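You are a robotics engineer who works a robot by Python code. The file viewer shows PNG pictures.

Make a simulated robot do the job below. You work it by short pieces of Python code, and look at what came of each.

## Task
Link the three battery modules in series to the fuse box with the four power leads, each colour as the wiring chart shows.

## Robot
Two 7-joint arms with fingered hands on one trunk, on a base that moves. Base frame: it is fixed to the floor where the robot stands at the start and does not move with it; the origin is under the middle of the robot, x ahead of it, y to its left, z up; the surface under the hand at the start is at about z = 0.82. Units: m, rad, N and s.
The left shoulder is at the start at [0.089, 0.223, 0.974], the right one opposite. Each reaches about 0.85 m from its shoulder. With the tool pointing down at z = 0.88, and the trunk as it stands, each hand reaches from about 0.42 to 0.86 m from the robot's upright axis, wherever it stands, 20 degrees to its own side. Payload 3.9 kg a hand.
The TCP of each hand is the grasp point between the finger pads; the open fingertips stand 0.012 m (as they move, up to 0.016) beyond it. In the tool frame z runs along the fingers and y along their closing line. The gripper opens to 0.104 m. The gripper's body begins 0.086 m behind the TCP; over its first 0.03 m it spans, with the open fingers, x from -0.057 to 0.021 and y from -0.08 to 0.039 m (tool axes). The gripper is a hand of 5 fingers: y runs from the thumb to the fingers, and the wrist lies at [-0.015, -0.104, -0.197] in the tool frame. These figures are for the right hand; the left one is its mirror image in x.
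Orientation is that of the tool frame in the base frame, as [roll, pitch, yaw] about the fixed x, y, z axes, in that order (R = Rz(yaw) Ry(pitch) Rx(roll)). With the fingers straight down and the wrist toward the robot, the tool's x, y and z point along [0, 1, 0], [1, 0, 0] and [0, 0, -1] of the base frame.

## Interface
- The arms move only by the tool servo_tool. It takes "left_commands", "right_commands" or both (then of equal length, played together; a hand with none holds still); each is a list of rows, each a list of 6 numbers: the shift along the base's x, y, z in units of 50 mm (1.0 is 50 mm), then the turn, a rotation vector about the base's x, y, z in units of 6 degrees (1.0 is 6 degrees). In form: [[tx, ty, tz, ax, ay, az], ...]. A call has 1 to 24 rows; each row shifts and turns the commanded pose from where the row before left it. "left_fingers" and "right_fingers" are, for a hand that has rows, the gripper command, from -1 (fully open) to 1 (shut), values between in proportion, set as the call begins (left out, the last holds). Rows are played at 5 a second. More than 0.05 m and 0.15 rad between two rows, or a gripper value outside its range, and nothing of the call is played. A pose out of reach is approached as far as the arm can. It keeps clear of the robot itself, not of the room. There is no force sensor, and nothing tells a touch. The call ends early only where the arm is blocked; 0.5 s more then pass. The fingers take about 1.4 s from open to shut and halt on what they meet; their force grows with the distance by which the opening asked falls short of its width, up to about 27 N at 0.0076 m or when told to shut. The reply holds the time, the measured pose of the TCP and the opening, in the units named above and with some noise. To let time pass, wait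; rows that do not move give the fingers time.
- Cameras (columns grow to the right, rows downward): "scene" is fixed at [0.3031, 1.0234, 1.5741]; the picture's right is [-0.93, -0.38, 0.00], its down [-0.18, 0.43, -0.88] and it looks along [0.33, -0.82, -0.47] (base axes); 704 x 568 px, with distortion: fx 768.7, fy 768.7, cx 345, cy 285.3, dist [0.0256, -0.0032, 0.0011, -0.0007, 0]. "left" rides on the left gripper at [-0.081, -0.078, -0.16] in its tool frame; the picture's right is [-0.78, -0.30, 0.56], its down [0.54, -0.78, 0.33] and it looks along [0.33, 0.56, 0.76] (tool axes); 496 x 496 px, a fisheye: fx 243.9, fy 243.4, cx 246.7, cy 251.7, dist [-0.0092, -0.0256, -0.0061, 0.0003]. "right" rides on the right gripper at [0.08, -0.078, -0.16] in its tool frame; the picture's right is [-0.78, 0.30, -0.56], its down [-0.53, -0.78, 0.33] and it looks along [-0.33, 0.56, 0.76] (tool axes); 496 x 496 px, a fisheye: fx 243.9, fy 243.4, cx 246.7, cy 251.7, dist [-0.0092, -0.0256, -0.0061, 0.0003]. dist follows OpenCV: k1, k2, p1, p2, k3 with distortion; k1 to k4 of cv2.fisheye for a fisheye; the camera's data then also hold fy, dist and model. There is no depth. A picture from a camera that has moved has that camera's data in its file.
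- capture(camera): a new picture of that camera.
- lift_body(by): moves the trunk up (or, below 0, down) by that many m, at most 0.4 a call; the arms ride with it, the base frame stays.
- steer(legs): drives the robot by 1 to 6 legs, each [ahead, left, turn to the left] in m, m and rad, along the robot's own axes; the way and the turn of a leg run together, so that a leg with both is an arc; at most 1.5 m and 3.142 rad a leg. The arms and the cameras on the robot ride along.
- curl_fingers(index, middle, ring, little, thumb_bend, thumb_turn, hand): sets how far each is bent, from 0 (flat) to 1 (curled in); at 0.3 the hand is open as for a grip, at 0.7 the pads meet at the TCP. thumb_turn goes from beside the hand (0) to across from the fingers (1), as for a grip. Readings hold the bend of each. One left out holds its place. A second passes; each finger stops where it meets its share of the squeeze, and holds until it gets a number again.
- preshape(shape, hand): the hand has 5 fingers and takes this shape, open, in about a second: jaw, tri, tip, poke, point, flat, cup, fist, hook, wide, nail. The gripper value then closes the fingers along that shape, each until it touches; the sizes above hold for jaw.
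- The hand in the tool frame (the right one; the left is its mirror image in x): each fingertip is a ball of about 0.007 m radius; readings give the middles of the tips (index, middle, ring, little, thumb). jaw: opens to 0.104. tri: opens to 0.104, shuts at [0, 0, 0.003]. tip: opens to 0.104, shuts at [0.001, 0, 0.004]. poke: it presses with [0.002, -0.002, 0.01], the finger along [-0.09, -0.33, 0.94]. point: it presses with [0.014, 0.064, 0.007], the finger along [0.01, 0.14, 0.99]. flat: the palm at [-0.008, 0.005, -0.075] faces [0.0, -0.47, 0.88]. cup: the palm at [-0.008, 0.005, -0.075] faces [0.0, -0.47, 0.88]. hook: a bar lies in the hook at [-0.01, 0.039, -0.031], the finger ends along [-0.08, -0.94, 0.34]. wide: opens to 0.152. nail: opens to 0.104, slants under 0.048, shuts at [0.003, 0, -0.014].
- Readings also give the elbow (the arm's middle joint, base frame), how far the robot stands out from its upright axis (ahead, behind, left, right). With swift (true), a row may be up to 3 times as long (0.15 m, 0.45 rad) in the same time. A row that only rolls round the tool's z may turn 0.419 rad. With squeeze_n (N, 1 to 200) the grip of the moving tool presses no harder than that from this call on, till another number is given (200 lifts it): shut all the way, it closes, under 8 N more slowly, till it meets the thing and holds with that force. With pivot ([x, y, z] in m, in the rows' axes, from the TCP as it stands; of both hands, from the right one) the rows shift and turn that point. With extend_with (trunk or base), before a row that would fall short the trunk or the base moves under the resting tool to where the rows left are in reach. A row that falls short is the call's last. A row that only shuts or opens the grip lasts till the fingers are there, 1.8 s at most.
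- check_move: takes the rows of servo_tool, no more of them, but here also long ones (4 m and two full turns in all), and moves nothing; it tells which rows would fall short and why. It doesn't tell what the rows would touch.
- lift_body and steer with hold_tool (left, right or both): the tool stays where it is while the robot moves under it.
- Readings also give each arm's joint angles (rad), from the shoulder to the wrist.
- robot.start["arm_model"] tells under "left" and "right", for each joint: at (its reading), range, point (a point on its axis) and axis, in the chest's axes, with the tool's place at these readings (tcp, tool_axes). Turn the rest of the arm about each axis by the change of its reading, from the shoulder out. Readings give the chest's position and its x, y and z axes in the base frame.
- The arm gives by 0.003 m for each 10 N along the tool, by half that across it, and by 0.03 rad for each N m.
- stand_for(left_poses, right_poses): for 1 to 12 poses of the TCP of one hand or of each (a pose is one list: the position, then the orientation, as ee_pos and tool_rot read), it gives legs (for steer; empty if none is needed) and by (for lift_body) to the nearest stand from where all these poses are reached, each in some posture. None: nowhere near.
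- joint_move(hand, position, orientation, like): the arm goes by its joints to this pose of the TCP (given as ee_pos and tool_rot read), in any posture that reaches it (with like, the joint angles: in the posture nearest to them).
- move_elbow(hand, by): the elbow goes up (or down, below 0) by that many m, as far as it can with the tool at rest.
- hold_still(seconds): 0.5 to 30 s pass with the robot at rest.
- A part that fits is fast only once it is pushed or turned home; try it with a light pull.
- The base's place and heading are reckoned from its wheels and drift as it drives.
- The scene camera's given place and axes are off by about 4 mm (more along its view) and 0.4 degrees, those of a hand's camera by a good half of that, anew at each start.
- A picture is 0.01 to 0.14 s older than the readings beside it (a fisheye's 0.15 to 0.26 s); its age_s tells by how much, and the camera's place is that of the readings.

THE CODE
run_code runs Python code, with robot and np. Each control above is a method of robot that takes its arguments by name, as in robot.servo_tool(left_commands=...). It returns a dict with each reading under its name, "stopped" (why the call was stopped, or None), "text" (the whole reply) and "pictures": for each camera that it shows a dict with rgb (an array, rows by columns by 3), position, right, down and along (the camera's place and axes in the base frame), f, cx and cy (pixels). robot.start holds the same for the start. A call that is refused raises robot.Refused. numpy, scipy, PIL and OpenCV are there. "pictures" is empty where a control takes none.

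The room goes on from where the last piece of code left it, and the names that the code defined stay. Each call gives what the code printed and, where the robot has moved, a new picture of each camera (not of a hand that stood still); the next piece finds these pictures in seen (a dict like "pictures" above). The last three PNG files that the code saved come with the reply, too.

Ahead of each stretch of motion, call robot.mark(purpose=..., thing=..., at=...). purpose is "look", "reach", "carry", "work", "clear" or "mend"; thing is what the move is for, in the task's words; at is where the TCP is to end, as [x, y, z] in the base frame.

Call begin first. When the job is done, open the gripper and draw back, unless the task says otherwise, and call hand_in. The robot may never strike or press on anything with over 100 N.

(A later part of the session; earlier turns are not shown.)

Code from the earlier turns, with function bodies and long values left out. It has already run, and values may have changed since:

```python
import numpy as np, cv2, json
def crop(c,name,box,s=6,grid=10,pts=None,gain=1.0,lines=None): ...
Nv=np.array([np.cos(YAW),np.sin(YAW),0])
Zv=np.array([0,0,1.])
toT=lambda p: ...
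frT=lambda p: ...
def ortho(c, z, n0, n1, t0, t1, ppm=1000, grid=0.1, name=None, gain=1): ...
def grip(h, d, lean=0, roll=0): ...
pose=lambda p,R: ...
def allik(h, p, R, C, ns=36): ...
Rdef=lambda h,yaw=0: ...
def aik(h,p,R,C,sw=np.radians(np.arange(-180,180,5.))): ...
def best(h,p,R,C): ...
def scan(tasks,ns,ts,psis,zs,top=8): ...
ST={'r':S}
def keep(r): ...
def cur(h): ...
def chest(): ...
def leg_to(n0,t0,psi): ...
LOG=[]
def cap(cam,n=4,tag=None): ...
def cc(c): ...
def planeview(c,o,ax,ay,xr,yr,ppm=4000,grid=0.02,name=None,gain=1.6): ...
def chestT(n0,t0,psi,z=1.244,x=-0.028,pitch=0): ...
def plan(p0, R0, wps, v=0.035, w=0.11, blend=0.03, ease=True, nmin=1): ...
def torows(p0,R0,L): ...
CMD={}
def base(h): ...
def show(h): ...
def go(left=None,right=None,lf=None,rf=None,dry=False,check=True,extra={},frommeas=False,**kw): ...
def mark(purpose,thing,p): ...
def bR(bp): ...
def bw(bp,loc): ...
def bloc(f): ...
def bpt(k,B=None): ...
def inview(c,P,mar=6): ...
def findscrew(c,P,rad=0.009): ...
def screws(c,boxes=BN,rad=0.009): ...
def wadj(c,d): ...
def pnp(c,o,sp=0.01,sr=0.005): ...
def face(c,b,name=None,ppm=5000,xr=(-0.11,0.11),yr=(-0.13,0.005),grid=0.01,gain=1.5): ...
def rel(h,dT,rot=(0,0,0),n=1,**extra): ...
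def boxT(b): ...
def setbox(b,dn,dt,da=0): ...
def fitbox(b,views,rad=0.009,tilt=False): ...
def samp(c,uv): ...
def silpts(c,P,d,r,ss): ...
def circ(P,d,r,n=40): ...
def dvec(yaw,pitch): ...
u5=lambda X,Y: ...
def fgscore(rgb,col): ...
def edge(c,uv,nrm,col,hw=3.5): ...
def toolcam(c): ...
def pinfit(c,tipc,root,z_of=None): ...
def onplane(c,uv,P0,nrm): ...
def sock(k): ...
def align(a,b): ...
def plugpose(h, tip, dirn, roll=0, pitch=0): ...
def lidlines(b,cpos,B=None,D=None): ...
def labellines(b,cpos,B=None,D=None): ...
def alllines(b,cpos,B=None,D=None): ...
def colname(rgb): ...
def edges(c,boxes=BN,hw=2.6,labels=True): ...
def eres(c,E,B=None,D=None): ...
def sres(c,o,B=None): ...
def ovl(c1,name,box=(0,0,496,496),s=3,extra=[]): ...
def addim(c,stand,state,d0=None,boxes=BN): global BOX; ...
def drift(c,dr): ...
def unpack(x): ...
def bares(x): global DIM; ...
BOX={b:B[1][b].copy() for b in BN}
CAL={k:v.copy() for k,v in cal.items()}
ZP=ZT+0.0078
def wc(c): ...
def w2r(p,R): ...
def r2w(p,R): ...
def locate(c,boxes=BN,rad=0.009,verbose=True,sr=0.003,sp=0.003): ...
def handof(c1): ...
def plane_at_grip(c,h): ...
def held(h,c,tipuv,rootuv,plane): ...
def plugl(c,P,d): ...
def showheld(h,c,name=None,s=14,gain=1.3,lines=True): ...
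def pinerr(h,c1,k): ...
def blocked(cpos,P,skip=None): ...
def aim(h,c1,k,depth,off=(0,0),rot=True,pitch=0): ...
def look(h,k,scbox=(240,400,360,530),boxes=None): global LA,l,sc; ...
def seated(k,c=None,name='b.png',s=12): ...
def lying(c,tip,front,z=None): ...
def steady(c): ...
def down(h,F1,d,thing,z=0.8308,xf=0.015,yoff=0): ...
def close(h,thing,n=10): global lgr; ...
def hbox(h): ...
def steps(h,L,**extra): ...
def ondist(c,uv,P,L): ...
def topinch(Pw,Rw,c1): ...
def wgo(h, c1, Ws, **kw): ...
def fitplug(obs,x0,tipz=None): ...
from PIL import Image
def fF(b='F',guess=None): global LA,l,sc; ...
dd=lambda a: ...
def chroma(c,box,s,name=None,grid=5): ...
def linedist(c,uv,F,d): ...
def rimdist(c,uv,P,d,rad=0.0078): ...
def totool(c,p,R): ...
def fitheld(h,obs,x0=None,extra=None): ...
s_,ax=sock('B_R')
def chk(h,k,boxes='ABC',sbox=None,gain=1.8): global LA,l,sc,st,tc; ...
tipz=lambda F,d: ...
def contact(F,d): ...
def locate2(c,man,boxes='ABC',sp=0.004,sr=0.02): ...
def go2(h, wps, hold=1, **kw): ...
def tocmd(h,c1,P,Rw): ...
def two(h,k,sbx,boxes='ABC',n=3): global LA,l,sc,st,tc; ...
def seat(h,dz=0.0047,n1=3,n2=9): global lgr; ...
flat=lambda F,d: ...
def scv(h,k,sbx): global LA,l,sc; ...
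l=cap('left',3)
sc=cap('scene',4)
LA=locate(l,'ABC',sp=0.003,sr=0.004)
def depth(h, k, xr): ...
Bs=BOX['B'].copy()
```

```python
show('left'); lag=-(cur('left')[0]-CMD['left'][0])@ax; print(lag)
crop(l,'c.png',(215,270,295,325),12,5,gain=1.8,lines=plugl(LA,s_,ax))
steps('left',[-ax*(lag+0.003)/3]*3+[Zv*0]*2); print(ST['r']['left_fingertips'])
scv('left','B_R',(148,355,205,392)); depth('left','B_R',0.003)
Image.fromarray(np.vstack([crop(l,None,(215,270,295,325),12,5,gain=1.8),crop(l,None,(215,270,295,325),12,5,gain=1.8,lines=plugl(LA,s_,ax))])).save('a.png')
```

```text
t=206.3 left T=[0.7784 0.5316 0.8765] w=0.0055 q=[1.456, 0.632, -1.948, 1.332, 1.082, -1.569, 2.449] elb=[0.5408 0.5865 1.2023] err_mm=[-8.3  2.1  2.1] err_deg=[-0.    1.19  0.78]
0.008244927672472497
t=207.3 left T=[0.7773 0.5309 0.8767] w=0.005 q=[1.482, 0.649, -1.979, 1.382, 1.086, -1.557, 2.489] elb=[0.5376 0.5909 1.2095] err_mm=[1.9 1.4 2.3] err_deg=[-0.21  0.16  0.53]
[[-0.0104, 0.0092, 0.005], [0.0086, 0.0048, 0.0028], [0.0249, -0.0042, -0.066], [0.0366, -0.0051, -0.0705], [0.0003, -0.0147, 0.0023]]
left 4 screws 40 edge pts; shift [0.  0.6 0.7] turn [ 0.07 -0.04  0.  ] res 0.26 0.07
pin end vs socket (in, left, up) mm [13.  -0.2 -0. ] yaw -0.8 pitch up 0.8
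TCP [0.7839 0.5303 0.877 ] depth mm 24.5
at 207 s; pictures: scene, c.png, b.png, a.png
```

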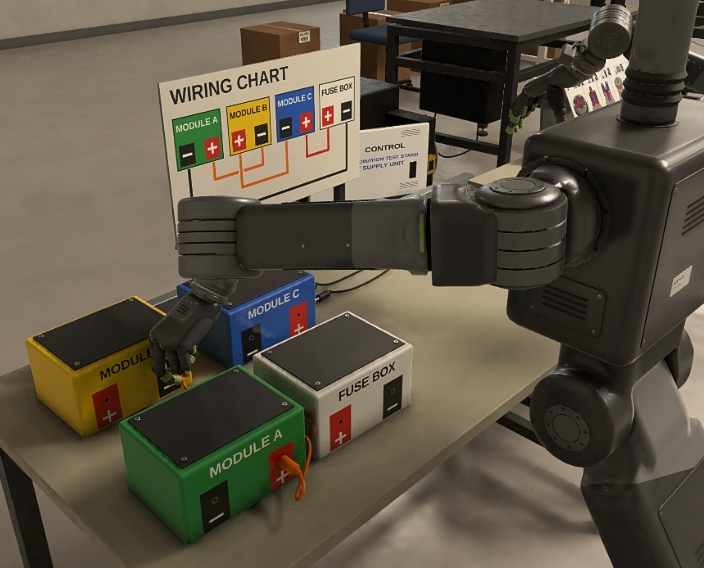

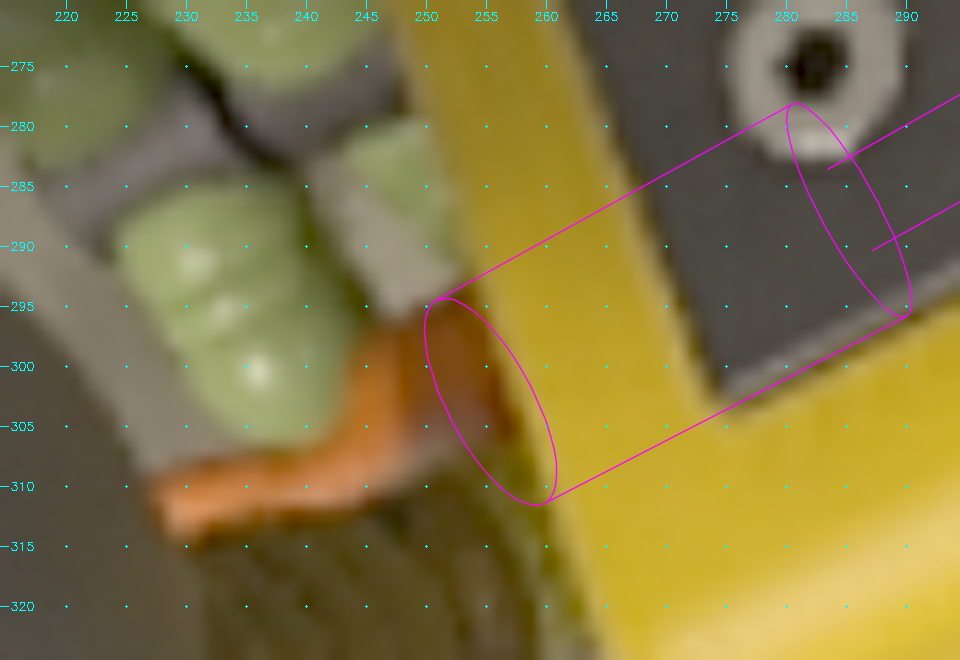

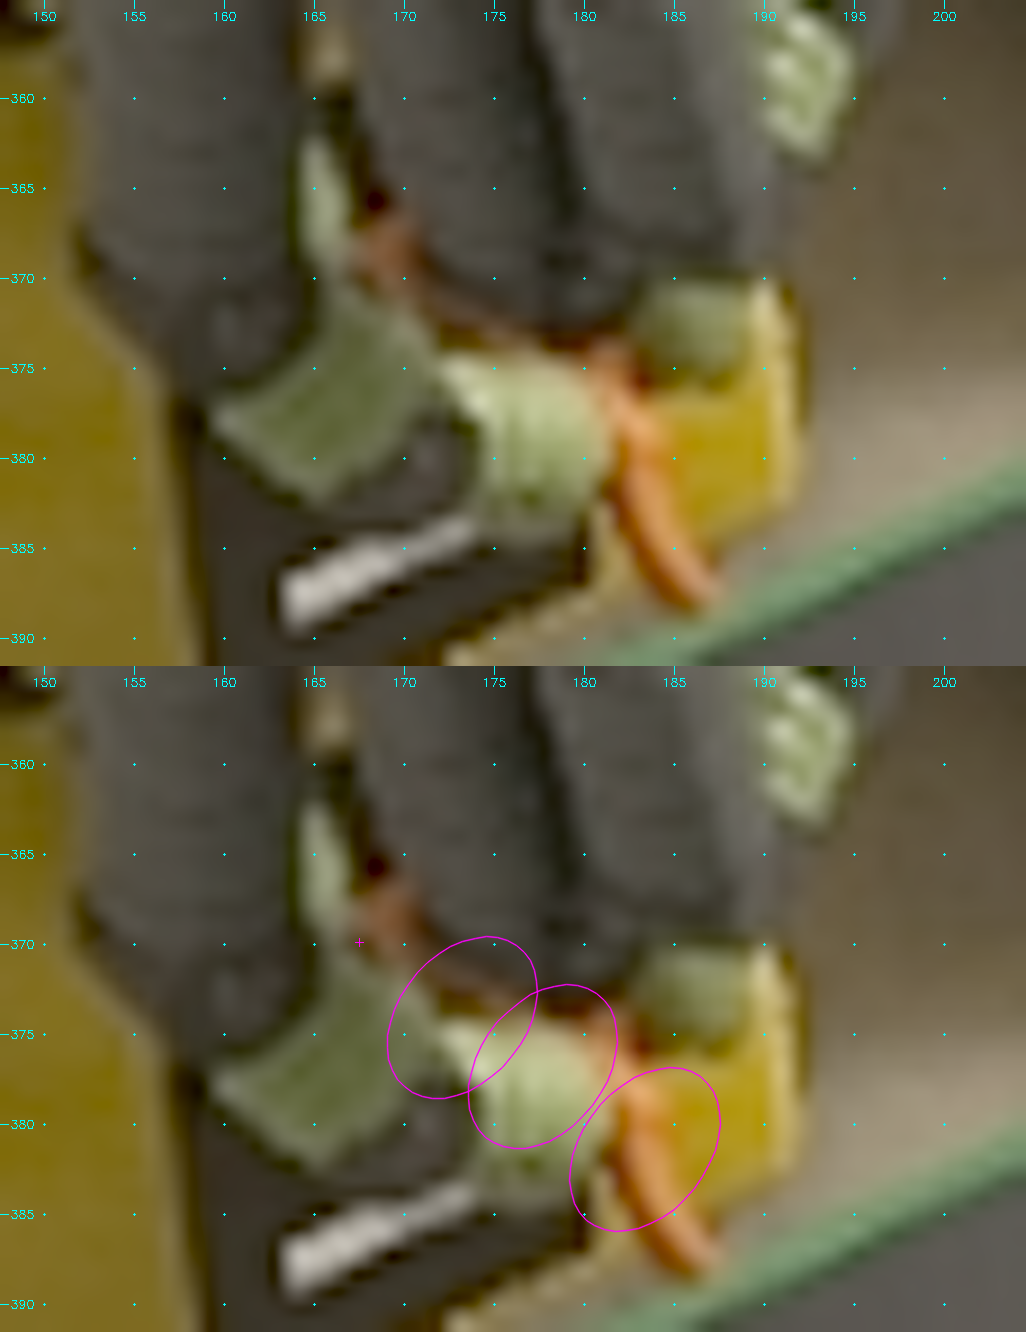

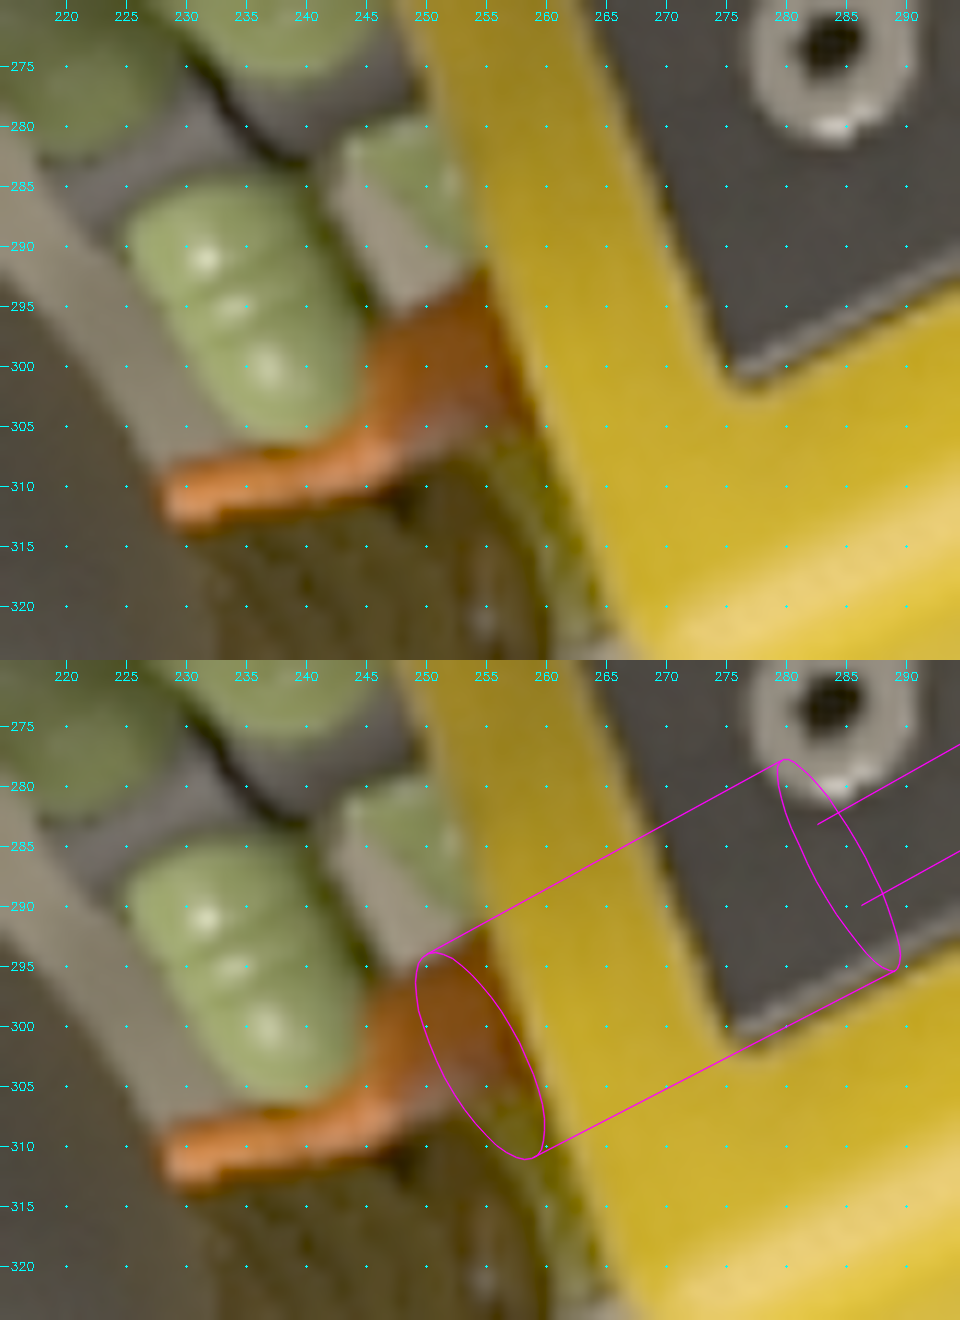

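```python
steps('left',[ax*0.004+frT([0,0.0008,0.0012]),ax*0.004,ax*0.003,ax*0.002,ax*0.0015,Zv*0,Zv*0],squeeze_n=10,left_fingers=1.0); print(ST['r']['left_fingertips'])
scv('left','B_R',(148,355,205,392)); depth('left','B_R',0.003)
Image.fromarray(np.vstack([crop(l,None,(215,270,295,325),12,5,gain=1.8),crop(l,None,(215,270,295,325),12,5,gain=1.8,lines=plugl(LA,s_,ax))])).save('a.png')
Bs=BOX['B'].copy(); fitbox('B',[cc(sc)]); BOX['B']=Bs
```

```text
t=208.8 left T=[0.7824 0.5313 0.8763] w=0.0067 q=[1.473, 0.623, -1.97, 1.321, 1.096, -1.553, 2.447] elb=[0.5431 0.5869 1.2067] err_mm=[-7.5  0.9  0.7] err_deg=[-0.17  0.79  0.65]
[[-0.009, 0.009, 0.0048], [0.0088, 0.0054, 0.0018], [0.0249, -0.0042, -0.066], [0.0366, -0.0051, -0.0705], [0.0015, -0.0155, 0.0023]]
left 2 screws 40 edge pts; shift [-0.2  0.2  0.2] turn [ 0.06 -0.05 -0.04] res 0.1 0.05
pin end vs socket (in, left, up) mm [18.8  0.8 -0.9] yaw -0.7 pitch up 0.1
TCP [0.7898 0.5312 0.8766] depth mm 30.4
B: centre [0.8875 0.5826] moved [-0.4  0.4] mm turned -0.09 tilt 0.0 [3] rms 0.2503808415761935
at 209 s; pictures: scene, left, b.png, a.png
```

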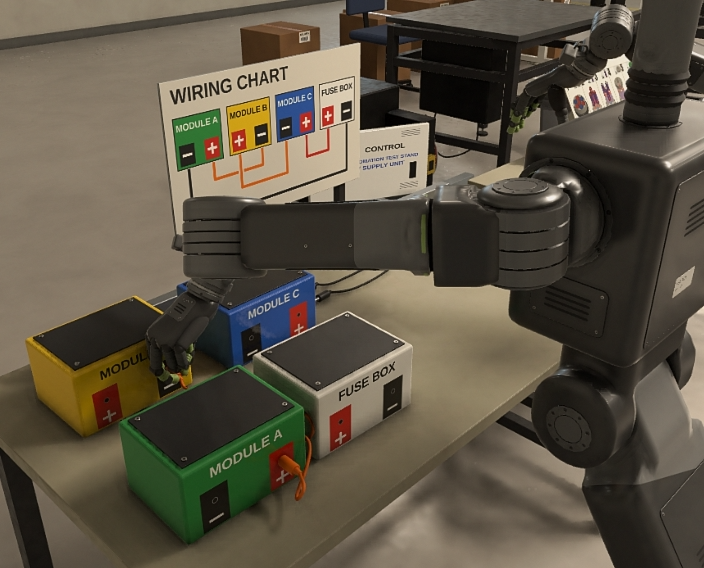

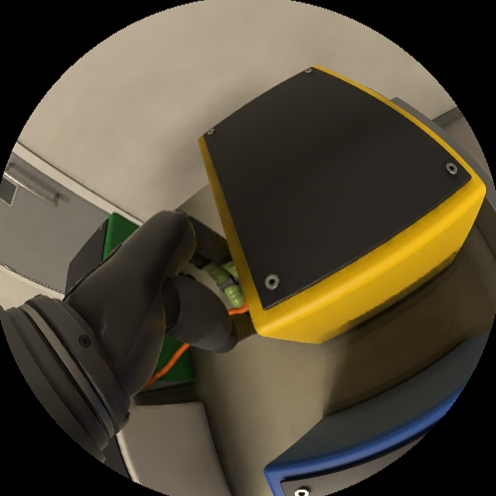

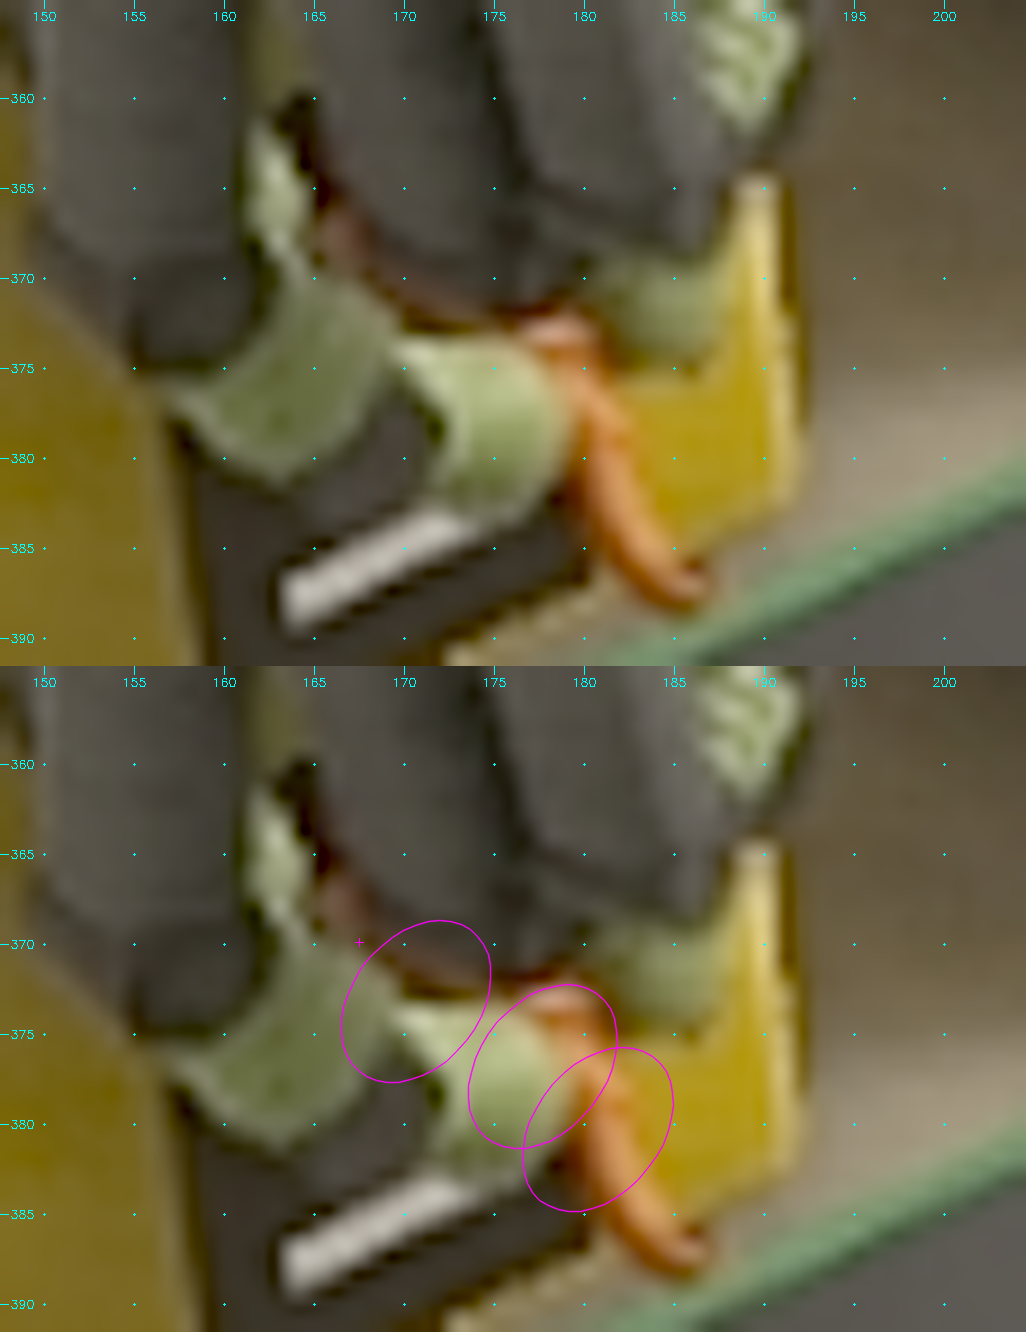

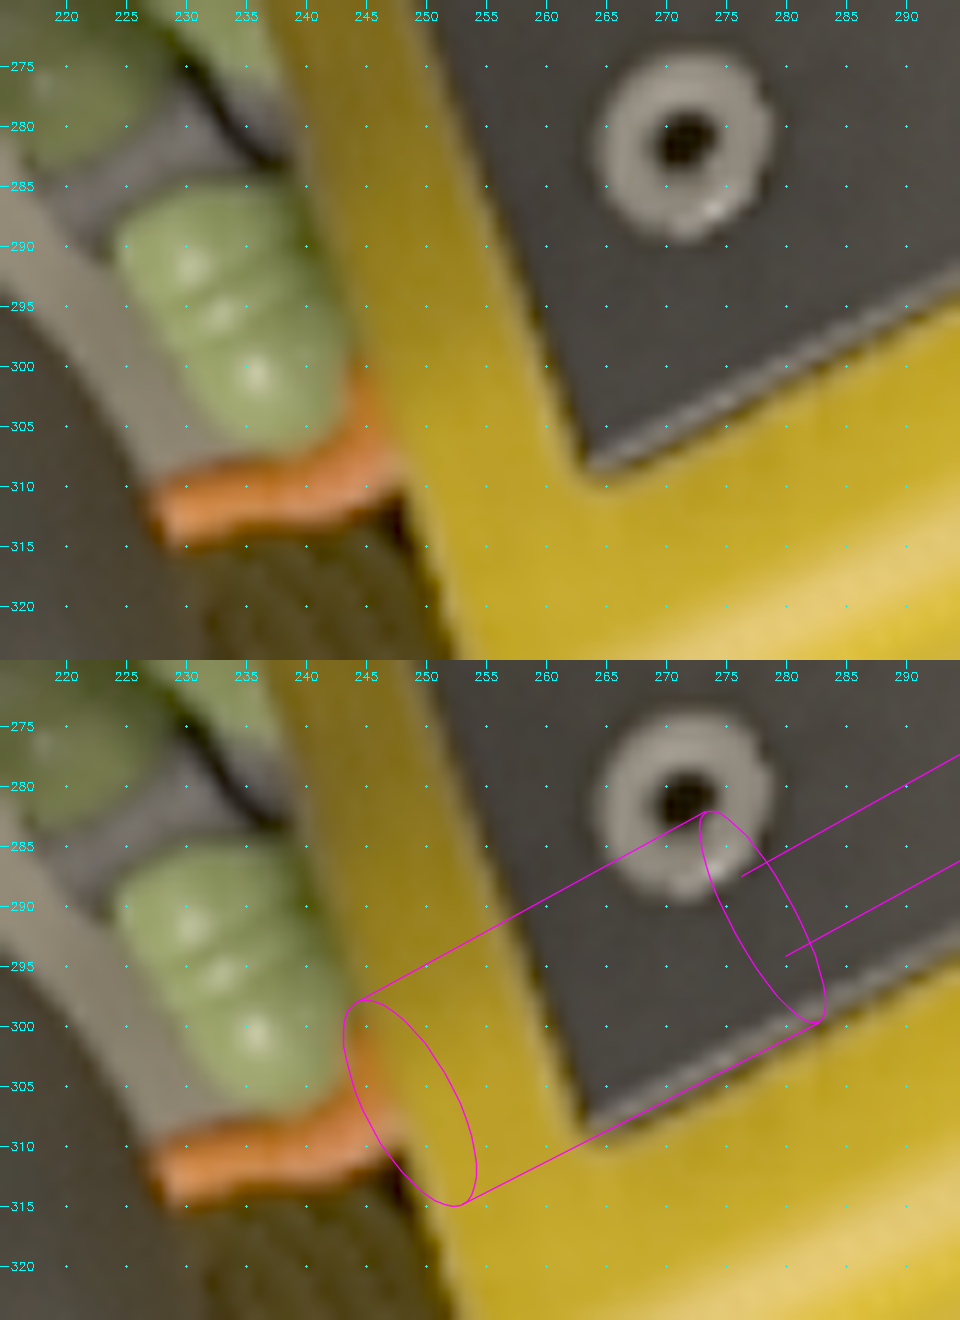

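```python
steps('left',[ax*0.0025,Zv*0,Zv*0]); l=cap('left',2); LA=locate(l,'ABC'); depth('left','B_R',0.003)
lag=-(cur('left')[0]-CMD['left'][0])@ax
steps('left',[-ax*(lag+0.004)/3]*3+[Zv*0]*2); print(ST['r']['left_fingertips'])
scv('left','B_R',(148,355,205,392)); depth('left','B_R',0.003)
```

```text
t=209.5 left T=[0.7826 0.5314 0.8764] w=0.0067 q=[1.471, 0.62, -1.97, 1.314, 1.1, -1.553, 2.442] elb=[0.5439 0.5821 1.2054] err_mm=[-9.8  1.   0.8] err_deg=[-0.17  0.96  0.59]
left 2 screws 40 edge pts; shift [-0.4  0.7  0.8] turn [ 0.05 -0.11  0.03] res 0.11 0.07
TCP [0.79   0.5312 0.8768] depth mm 30.6
t=210.6 left T=[0.7813 0.5303 0.876 ] w=0.0066 q=[1.477, 0.644, -1.967, 1.367, 1.079, -1.557, 2.475] elb=[0.541  0.5888 1.2082] err_mm=[ 2.7 -0.   0.4] err_deg=[-0.16  0.1   0.31]
[[-0.0095, 0.0096, 0.0057], [0.0088, 0.0054, 0.0018], [0.0249, -0.0042, -0.066], [0.0366, -0.0051, -0.0705], [0.0003, -0.0164, 0.0033]]
left 3 screws 40 edge pts; shift [0.  0.2 0.1] turn [ 0.02 -0.03  0.  ] res 0.13 0.05
pin end vs socket (in, left, up) mm [17.7  0.   0.1] yaw -1.0 pitch up 0.8
TCP [0.7886 0.5307 0.8771] depth mm 29.2
at 211 s; pictures: scene, right, b.png
```

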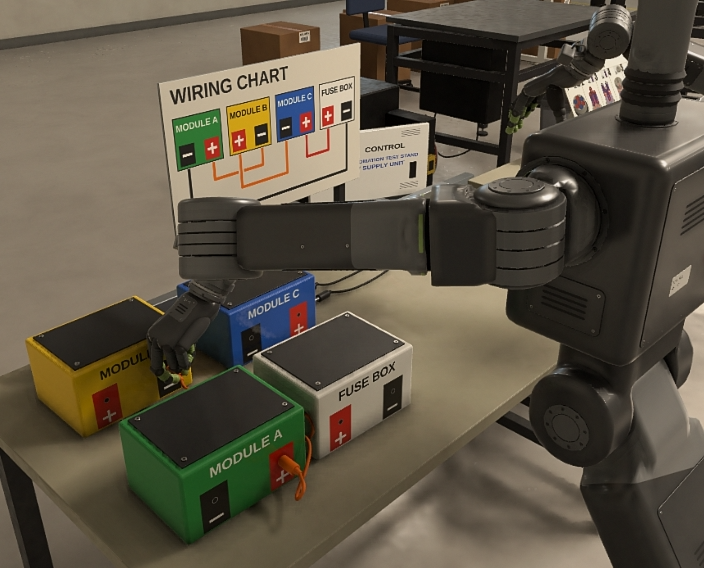

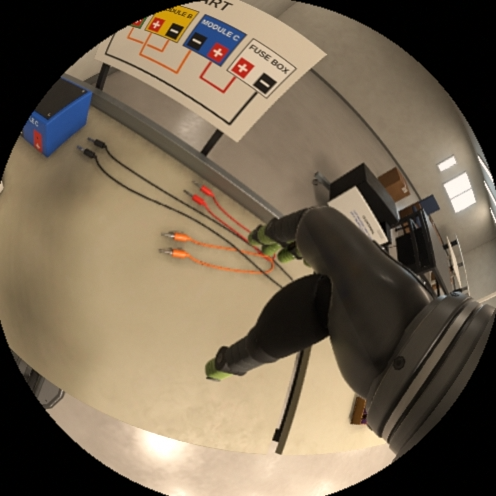

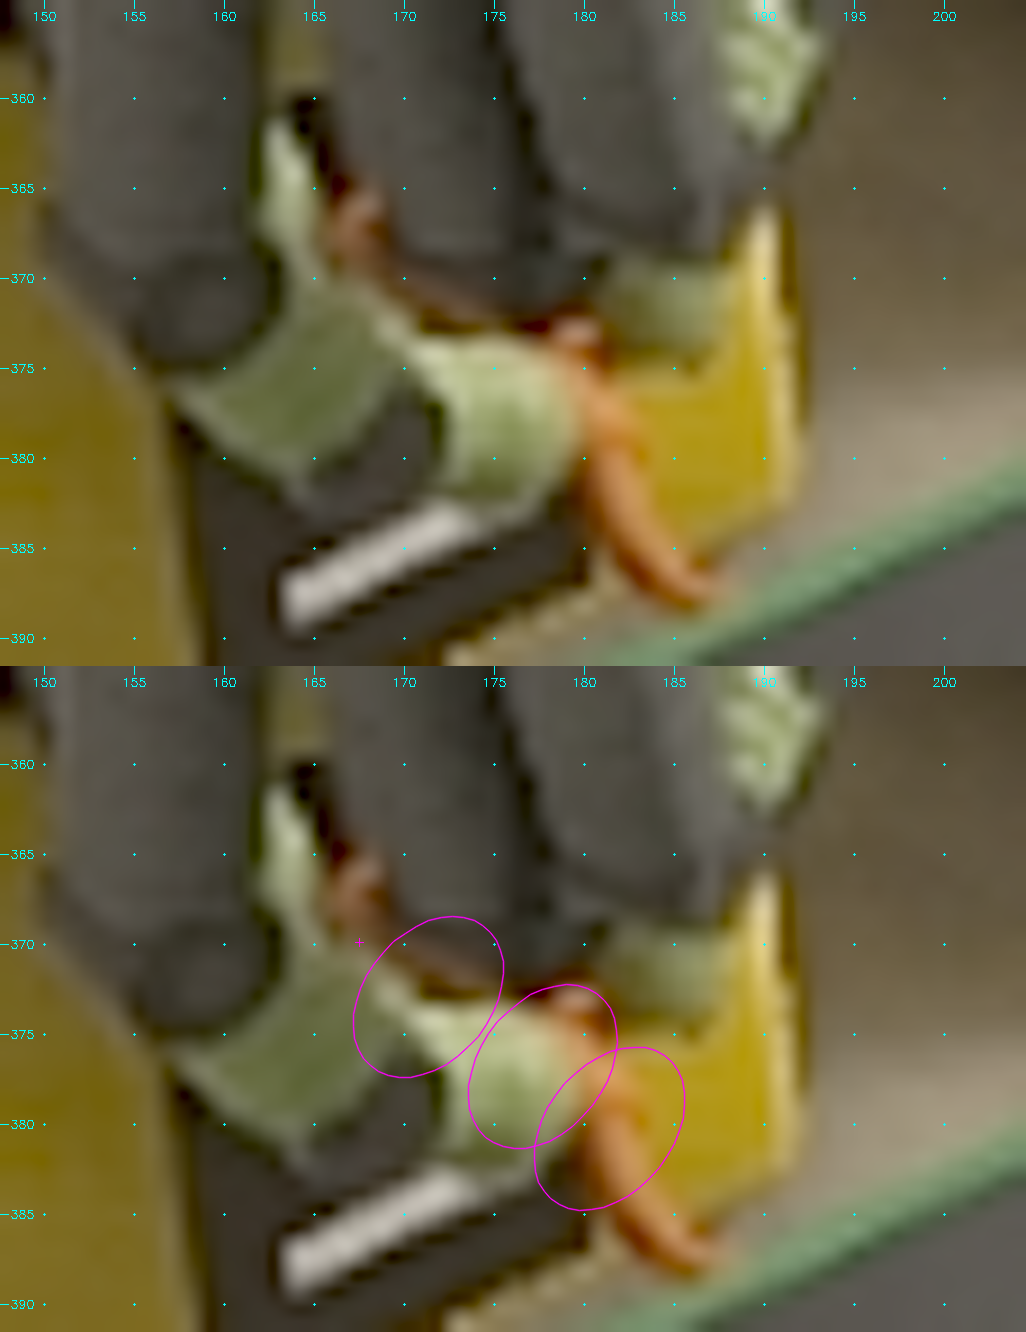

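```python
for k in ('B_L','C_L','C_R','F_L','F_R','A_L'): print(k,toT(sock(k)[0]),toT(sock(k)[1]))
r_=cap('right',6)
print(CAL)
ortho(wc(r_),ZP,0.55,1.03,-0.58,0.25,1300,0.1,'a.png',gain=1.2)
def rows_(tasks,stands):
    print([t[0] for t in tasks])
    for (n0,t0,psi) in stands:
        C=chestT(n0,t0,psi); print((n0,t0,psi),np.round([best(h,frT(p),R,C)[0] for nm,h,p,R in tasks],2))
tasks=[('pickO2n','right',[0.765,-0.19,0.832],grip('right',dd(105),2,-2)),('pickO2f','right',[0.81,-0.175,0.832],grip('right',dd(110),2,-2))]
for ro in (0,20,35,50): tasks.append((f'C-r{ro}','right',[0.765,0.371,0.874],grip('right',Nv,4,ro)))
tasks.append(('C-l','left',[0.765,0.371,0.874],grip('left',Nv,3,0)))
tasks.append(('C-l-25','left',[0.765,0.371,0.874],grip('left',Nv,3,-25)))
print(toT(grip('right',Nv,0,35)[:,2]))
rows_(tasks,[(0.255,0.19,0),(0.255,0.1,0),(0.255,0.0,0),(0.29,0.1,0),(0.29,0.19,0),(0.29,0.3,0),(0.29,0.4,0),(0.27,0.1,15),(0.27,0.1,30),(0.27,0.19,15),(0.27,0.19,30)])
```

```text
B_L [0.8128 0.6368 0.8716] [1.     0.0057 0.    ]
C_L [0.7926 0.3709 0.8716] [1.     0.0007 0.    ]
C_R [0.7927 0.2609 0.8716] [1.     0.0007 0.    ]
F_L [0.5209 0.427  0.8716] [ 0.999  -0.0451  0.    ]
F_R [0.5159 0.3171 0.8716] [ 0.999  -0.0451  0.    ]
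A_L [0.5239 0.6515 0.8716] [ 0.9994 -0.0333  0.    ]
{'scene': array([ 0.0005, -0.0002, -0.0005, -0.003 ,  0.0028,  0.0056]), 'left': array([ 0.0005, -0.0017, -0.0003, -0.0014,  0.0036, -0.0034]), 'right': array([ 0.0013, -0.0015,  0.0005,  0.0004,  0.0028,  0.0009])}
[-0.      0.5736 -0.8192]
['pickO2n', 'pickO2f', 'C-r0', 'C-r20', 'C-r35', 'C-r50', 'C-l', 'C-l-25']
(0.255, 0.19, 0) [ 1.07  1.2  -1.   -1.   -0.03  0.22  0.32  0.49]
(0.255, 0.1, 0) [ 0.92  1.13 -1.   -1.   -1.   -1.    0.41  0.63]
(0.255, 0.0, 0) [ 0.85  1.07 -1.   -1.   -1.   -1.    0.5   0.71]
(0.29, 0.1, 0) [ 0.79  0.97 -1.   -1.   -1.   -0.09  0.33  0.56]
(0.29, 0.19, 0) [ 0.93  1.12 -1.   -1.    0.1   0.28  0.24  0.42]
(0.29, 0.3, 0) [ 1.24  1.04 -0.03  0.25  0.32  0.43  0.19  0.31]
(0.29, 0.4, 0) [0.77 0.43 0.18 0.25 0.34 0.49 0.14 0.26]
(0.27, 0.1, 15) [ 0.67  0.84 -1.   -1.    0.03  0.26  0.47  0.68]
(0.27, 0.1, 30) [ 0.54  0.68 -1.    0.21  0.25  0.35  0.22  0.39]
(0.27, 0.19, 15) [ 0.83  0.99 -1.    0.21  0.27  0.39  0.36  0.6 ]
(0.27, 0.19, 30) [0.72 0.83 0.15 0.08 0.15 0.28 0.01 0.25]
at 211 s; pictures: a.png
```

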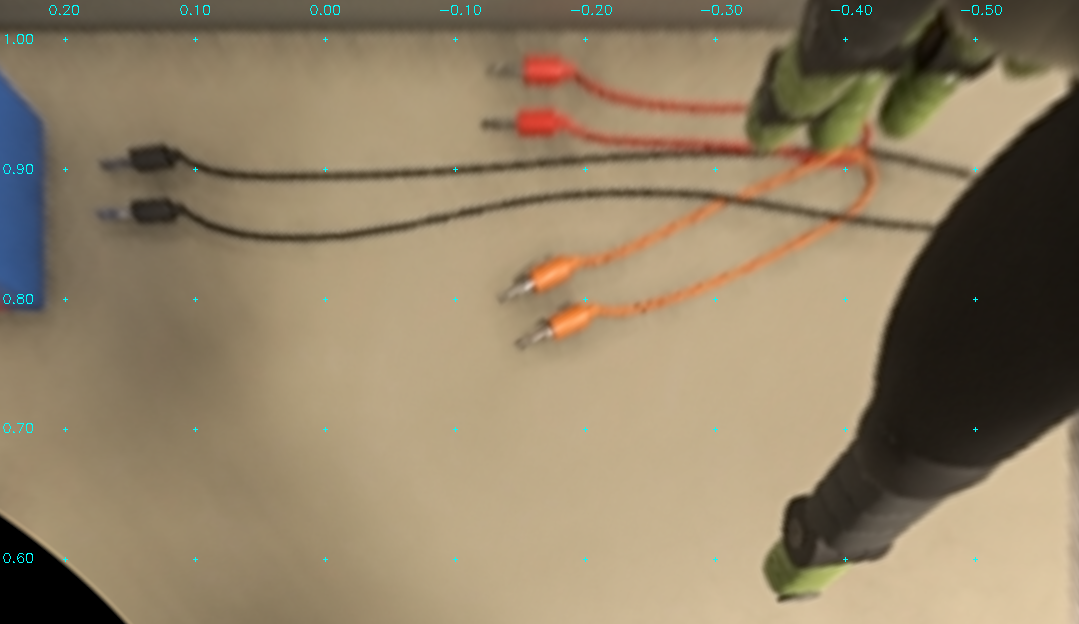

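```python
tasks=[]
for ro in (15,25,35,45): tasks.append((f'B+r{ro}','right',[0.79,0.637,0.874],grip('right',Nv,4,ro)))
tasks.append(('hi','right',[0.74,0.637,0.97],grip('right',Nv,4,30)))
rows_(tasks,[(n0,t0,psi) for n0 in (0.26,0.29) for t0 in (0.45,0.5,0.56,0.62) for psi in (0,15)])
tasks=[('pickT','left',[0.74,0.14,0.832],grip('left',dd(-90),2,2)),('mid','left',[0.73,0.18,0.88],grip('left',dd(-20),2,2)),('C-l','left',[0.768,0.371,0.874],grip('left',Nv,3,0)),('redn','right',[0.935,-0.165,0.832],grip('right',dd(90),2,-2)),('redf','right',[0.975,-0.17,0.832],grip('right',dd(90),2,-2)),('C+r25','right',[0.768,0.261,0.874],grip('right',Nv,4,25)),('C+r35','right',[0.768,0.261,0.874],grip('right',Nv,4,35))]
rows_(tasks,[(n0,t0,0) for n0 in (0.26,0.29) for t0 in (0.05,0.1,0.15,0.19,0.23)])
print(ST['r']['stands out'])
print([ (i,c['st']['t']) for i,c in enumerate(LOG) if c['cam']=='right'])
```

```text
['B+r15', 'B+r25', 'B+r35', 'B+r45', 'hi']
(0.26, 0.45, 0) [-1.   -1.   -1.    0.05  0.03]
(0.26, 0.45, 15) [-1.    0.19  0.33  0.39  0.15]
(0.26, 0.5, 0) [-1.   -1.    0.12  0.27  0.21]
(0.26, 0.5, 15) [0.25 0.29 0.33 0.39 0.12]
(0.26, 0.56, 0) [0.02 0.22 0.36 0.45 0.23]
(0.26, 0.56, 15) [0.22 0.26 0.32 0.38 0.09]
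(0.26, 0.62, 0) [0.29 0.4  0.45 0.52 0.23]
(0.26, 0.62, 15) [0.2  0.25 0.33 0.4  0.08]
(0.29, 0.45, 0) [-1.   -1.   -0.01  0.16  0.09]
(0.29, 0.45, 15) [0.05 0.25 0.29 0.35 0.1 ]
(0.29, 0.5, 0) [-1.    0.05  0.22  0.33  0.14]
(0.29, 0.5, 15) [0.19 0.2  0.25 0.33 0.07]
(0.29, 0.56, 0) [0.15 0.29 0.37 0.44 0.19]
(0.29, 0.56, 15) [0.14 0.18 0.24 0.33 0.04]
(0.29, 0.62, 0) [0.28 0.31 0.37 0.46 0.16]
(0.29, 0.62, 15) [ 0.13  0.19  0.25  0.36 -0.  ]
['pickT', 'mid', 'C-l', 'redn', 'redf', 'C+r25', 'C+r35']
(0.26, 0.05, 0) [ 0.76  0.35  0.45  0.76 -1.   -1.   -1.  ]
(0.26, 0.1, 0) [ 0.81  0.33  0.4   0.73 -1.   -1.    0.09]
(0.26, 0.15, 0) [ 0.69  0.33  0.34  0.65 -1.    0.15  0.29]
(0.26, 0.19, 0) [ 0.58  0.26  0.32  0.54 -1.    0.3   0.39]
(0.26, 0.23, 0) [ 0.46  0.16  0.3   0.33 -1.    0.33  0.38]
(0.29, 0.05, 0) [ 0.66  0.28  0.4   0.92  0.67 -1.   -0.06]
(0.29, 0.1, 0) [0.73 0.26 0.34 0.97 0.62 0.01 0.17]
(0.29, 0.15, 0) [0.7  0.26 0.27 0.91 0.52 0.22 0.31]
(0.29, 0.19, 0) [0.6  0.26 0.24 0.83 0.36 0.27 0.33]
(0.29, 0.23, 0) [ 0.48  0.17  0.22  0.72 -1.    0.25  0.32]
[0.552, 0.33, 0.482, 0.619]
[(2, 6.2), (4, 7.9), (141, 210.6)]
at 211 s; pictures: none, as the robot has not moved
```

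```python
crop(r_,'a.png',(150,222,215,272),18,5,gain=1.0)
crop(r_,'b.png',(200,200,310,300),10,10,gain=1.0)
```

```text
at 211 s; pictures: a.png, b.png
```

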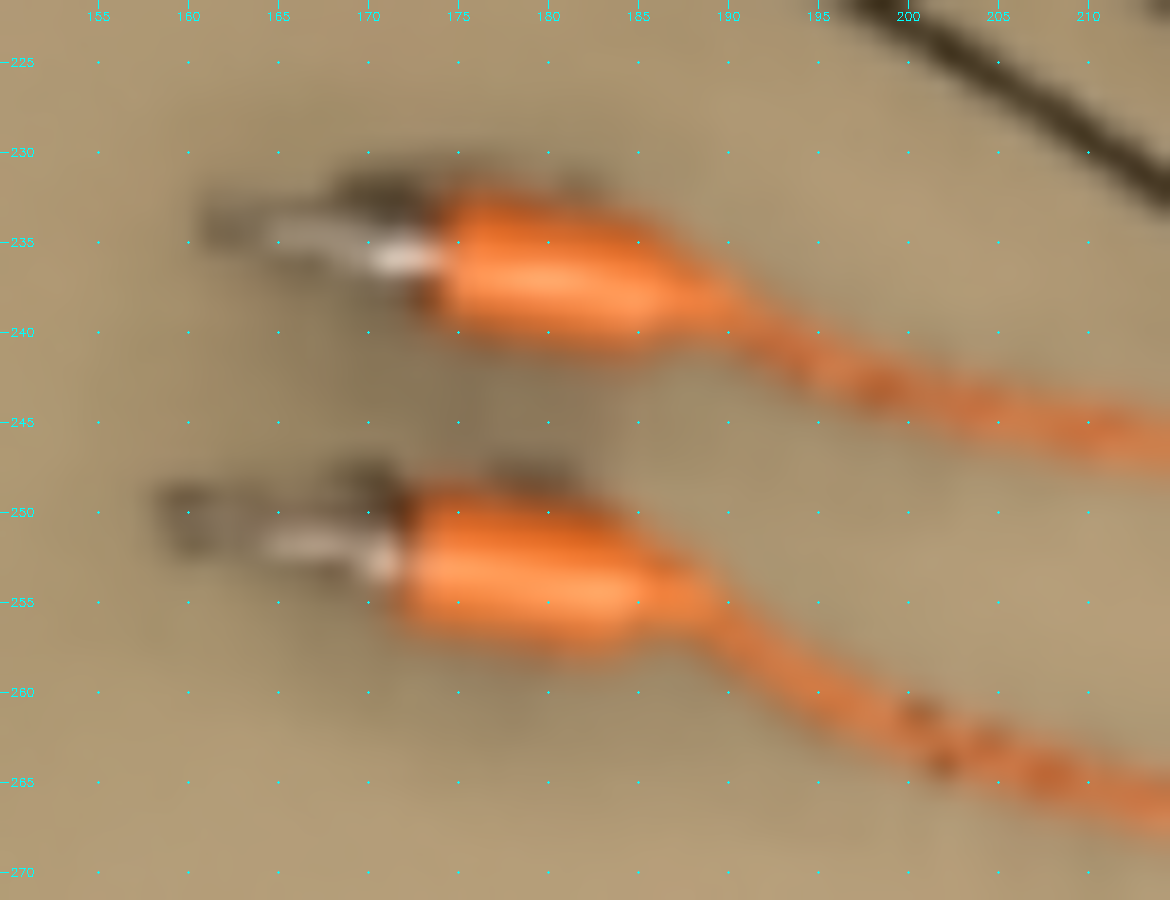

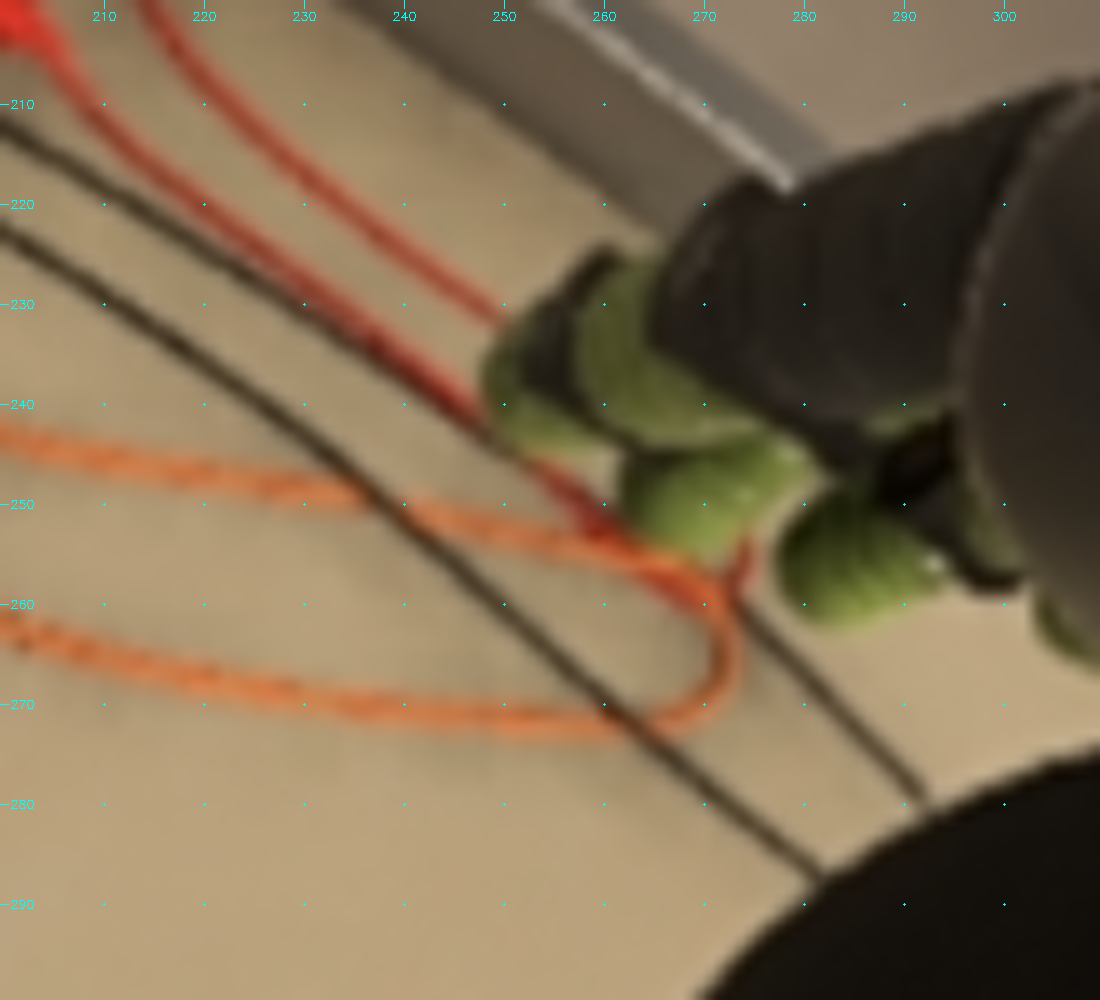

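```python
F2,d2=lying(cc(r_),(158.5,250.5),(172,252.3)); hd=np.degrees(np.arctan2(*toT(d2)[1::-1])); print(hd)
keep(robot.preshape(shape='tri',hand='right'))
pc,Rc=CMD['left']; park=frT([0.555,0.65,1.03])
mark('clear','orange lead',park)
keep(robot.servo_tool(left_commands=[[0]*6],left_fingers=0.35))
Rg=grip('right',d2,2,-2); ph=F2-d2*0.013; ph[2]=0.872
mark('reach','orange lead',ph)
CMD.pop('right',None)
r=go(left=[(pc+frT([-0.008,0,0.03]),Rc),(frT([0.755,0.535,0.985]),Rc),(park,grip('left',dd(-80),0,0))],right=[(ph+frT([-0.03,0,0.08]),Rg),(ph,Rg)],rf=0.45,v=0.035,w=0.11,blend=0.02)
keep(robot.servo_tool(right_commands=[[0]*6]))
r_=cap('right',5); sc=cap('scene',5)
crop(r_,'a.png',(150,250,280,345),9,5,gain=1.0,lines=plugl(steady(r_),F2,d2)); seated('B_R')
```

```text
lying: front [ 0.7735 -0.1744  0.8294] dir [-0.4497  0.8932  0.    ] len 0.03
116.72378481043161
t=218.1 left T=[0.5559 0.6503 1.0301] w=0.0347 q=[1.925, 2.0, -1.869, 2.285, 1.159, -1.121, 0.539] elb=[0.1577 0.7171 1.1976] err_mm=[0.9 0.3 0.1] err_deg=[0.15 0.47 0.35]
t=218.1 right T=[ 0.7776 -0.1849  0.8719] w=0.029 q=[1.482, 1.077, -2.025, 1.403, 1.936, -0.38, -0.386] elb=[ 0.4367 -0.3158  1.2198] err_mm=[-1.6  0.7 -0.1] err_deg=[-0.26  0.15 -0.16]
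at 219 s; pictures: scene, right, left, a.png, b.png
```

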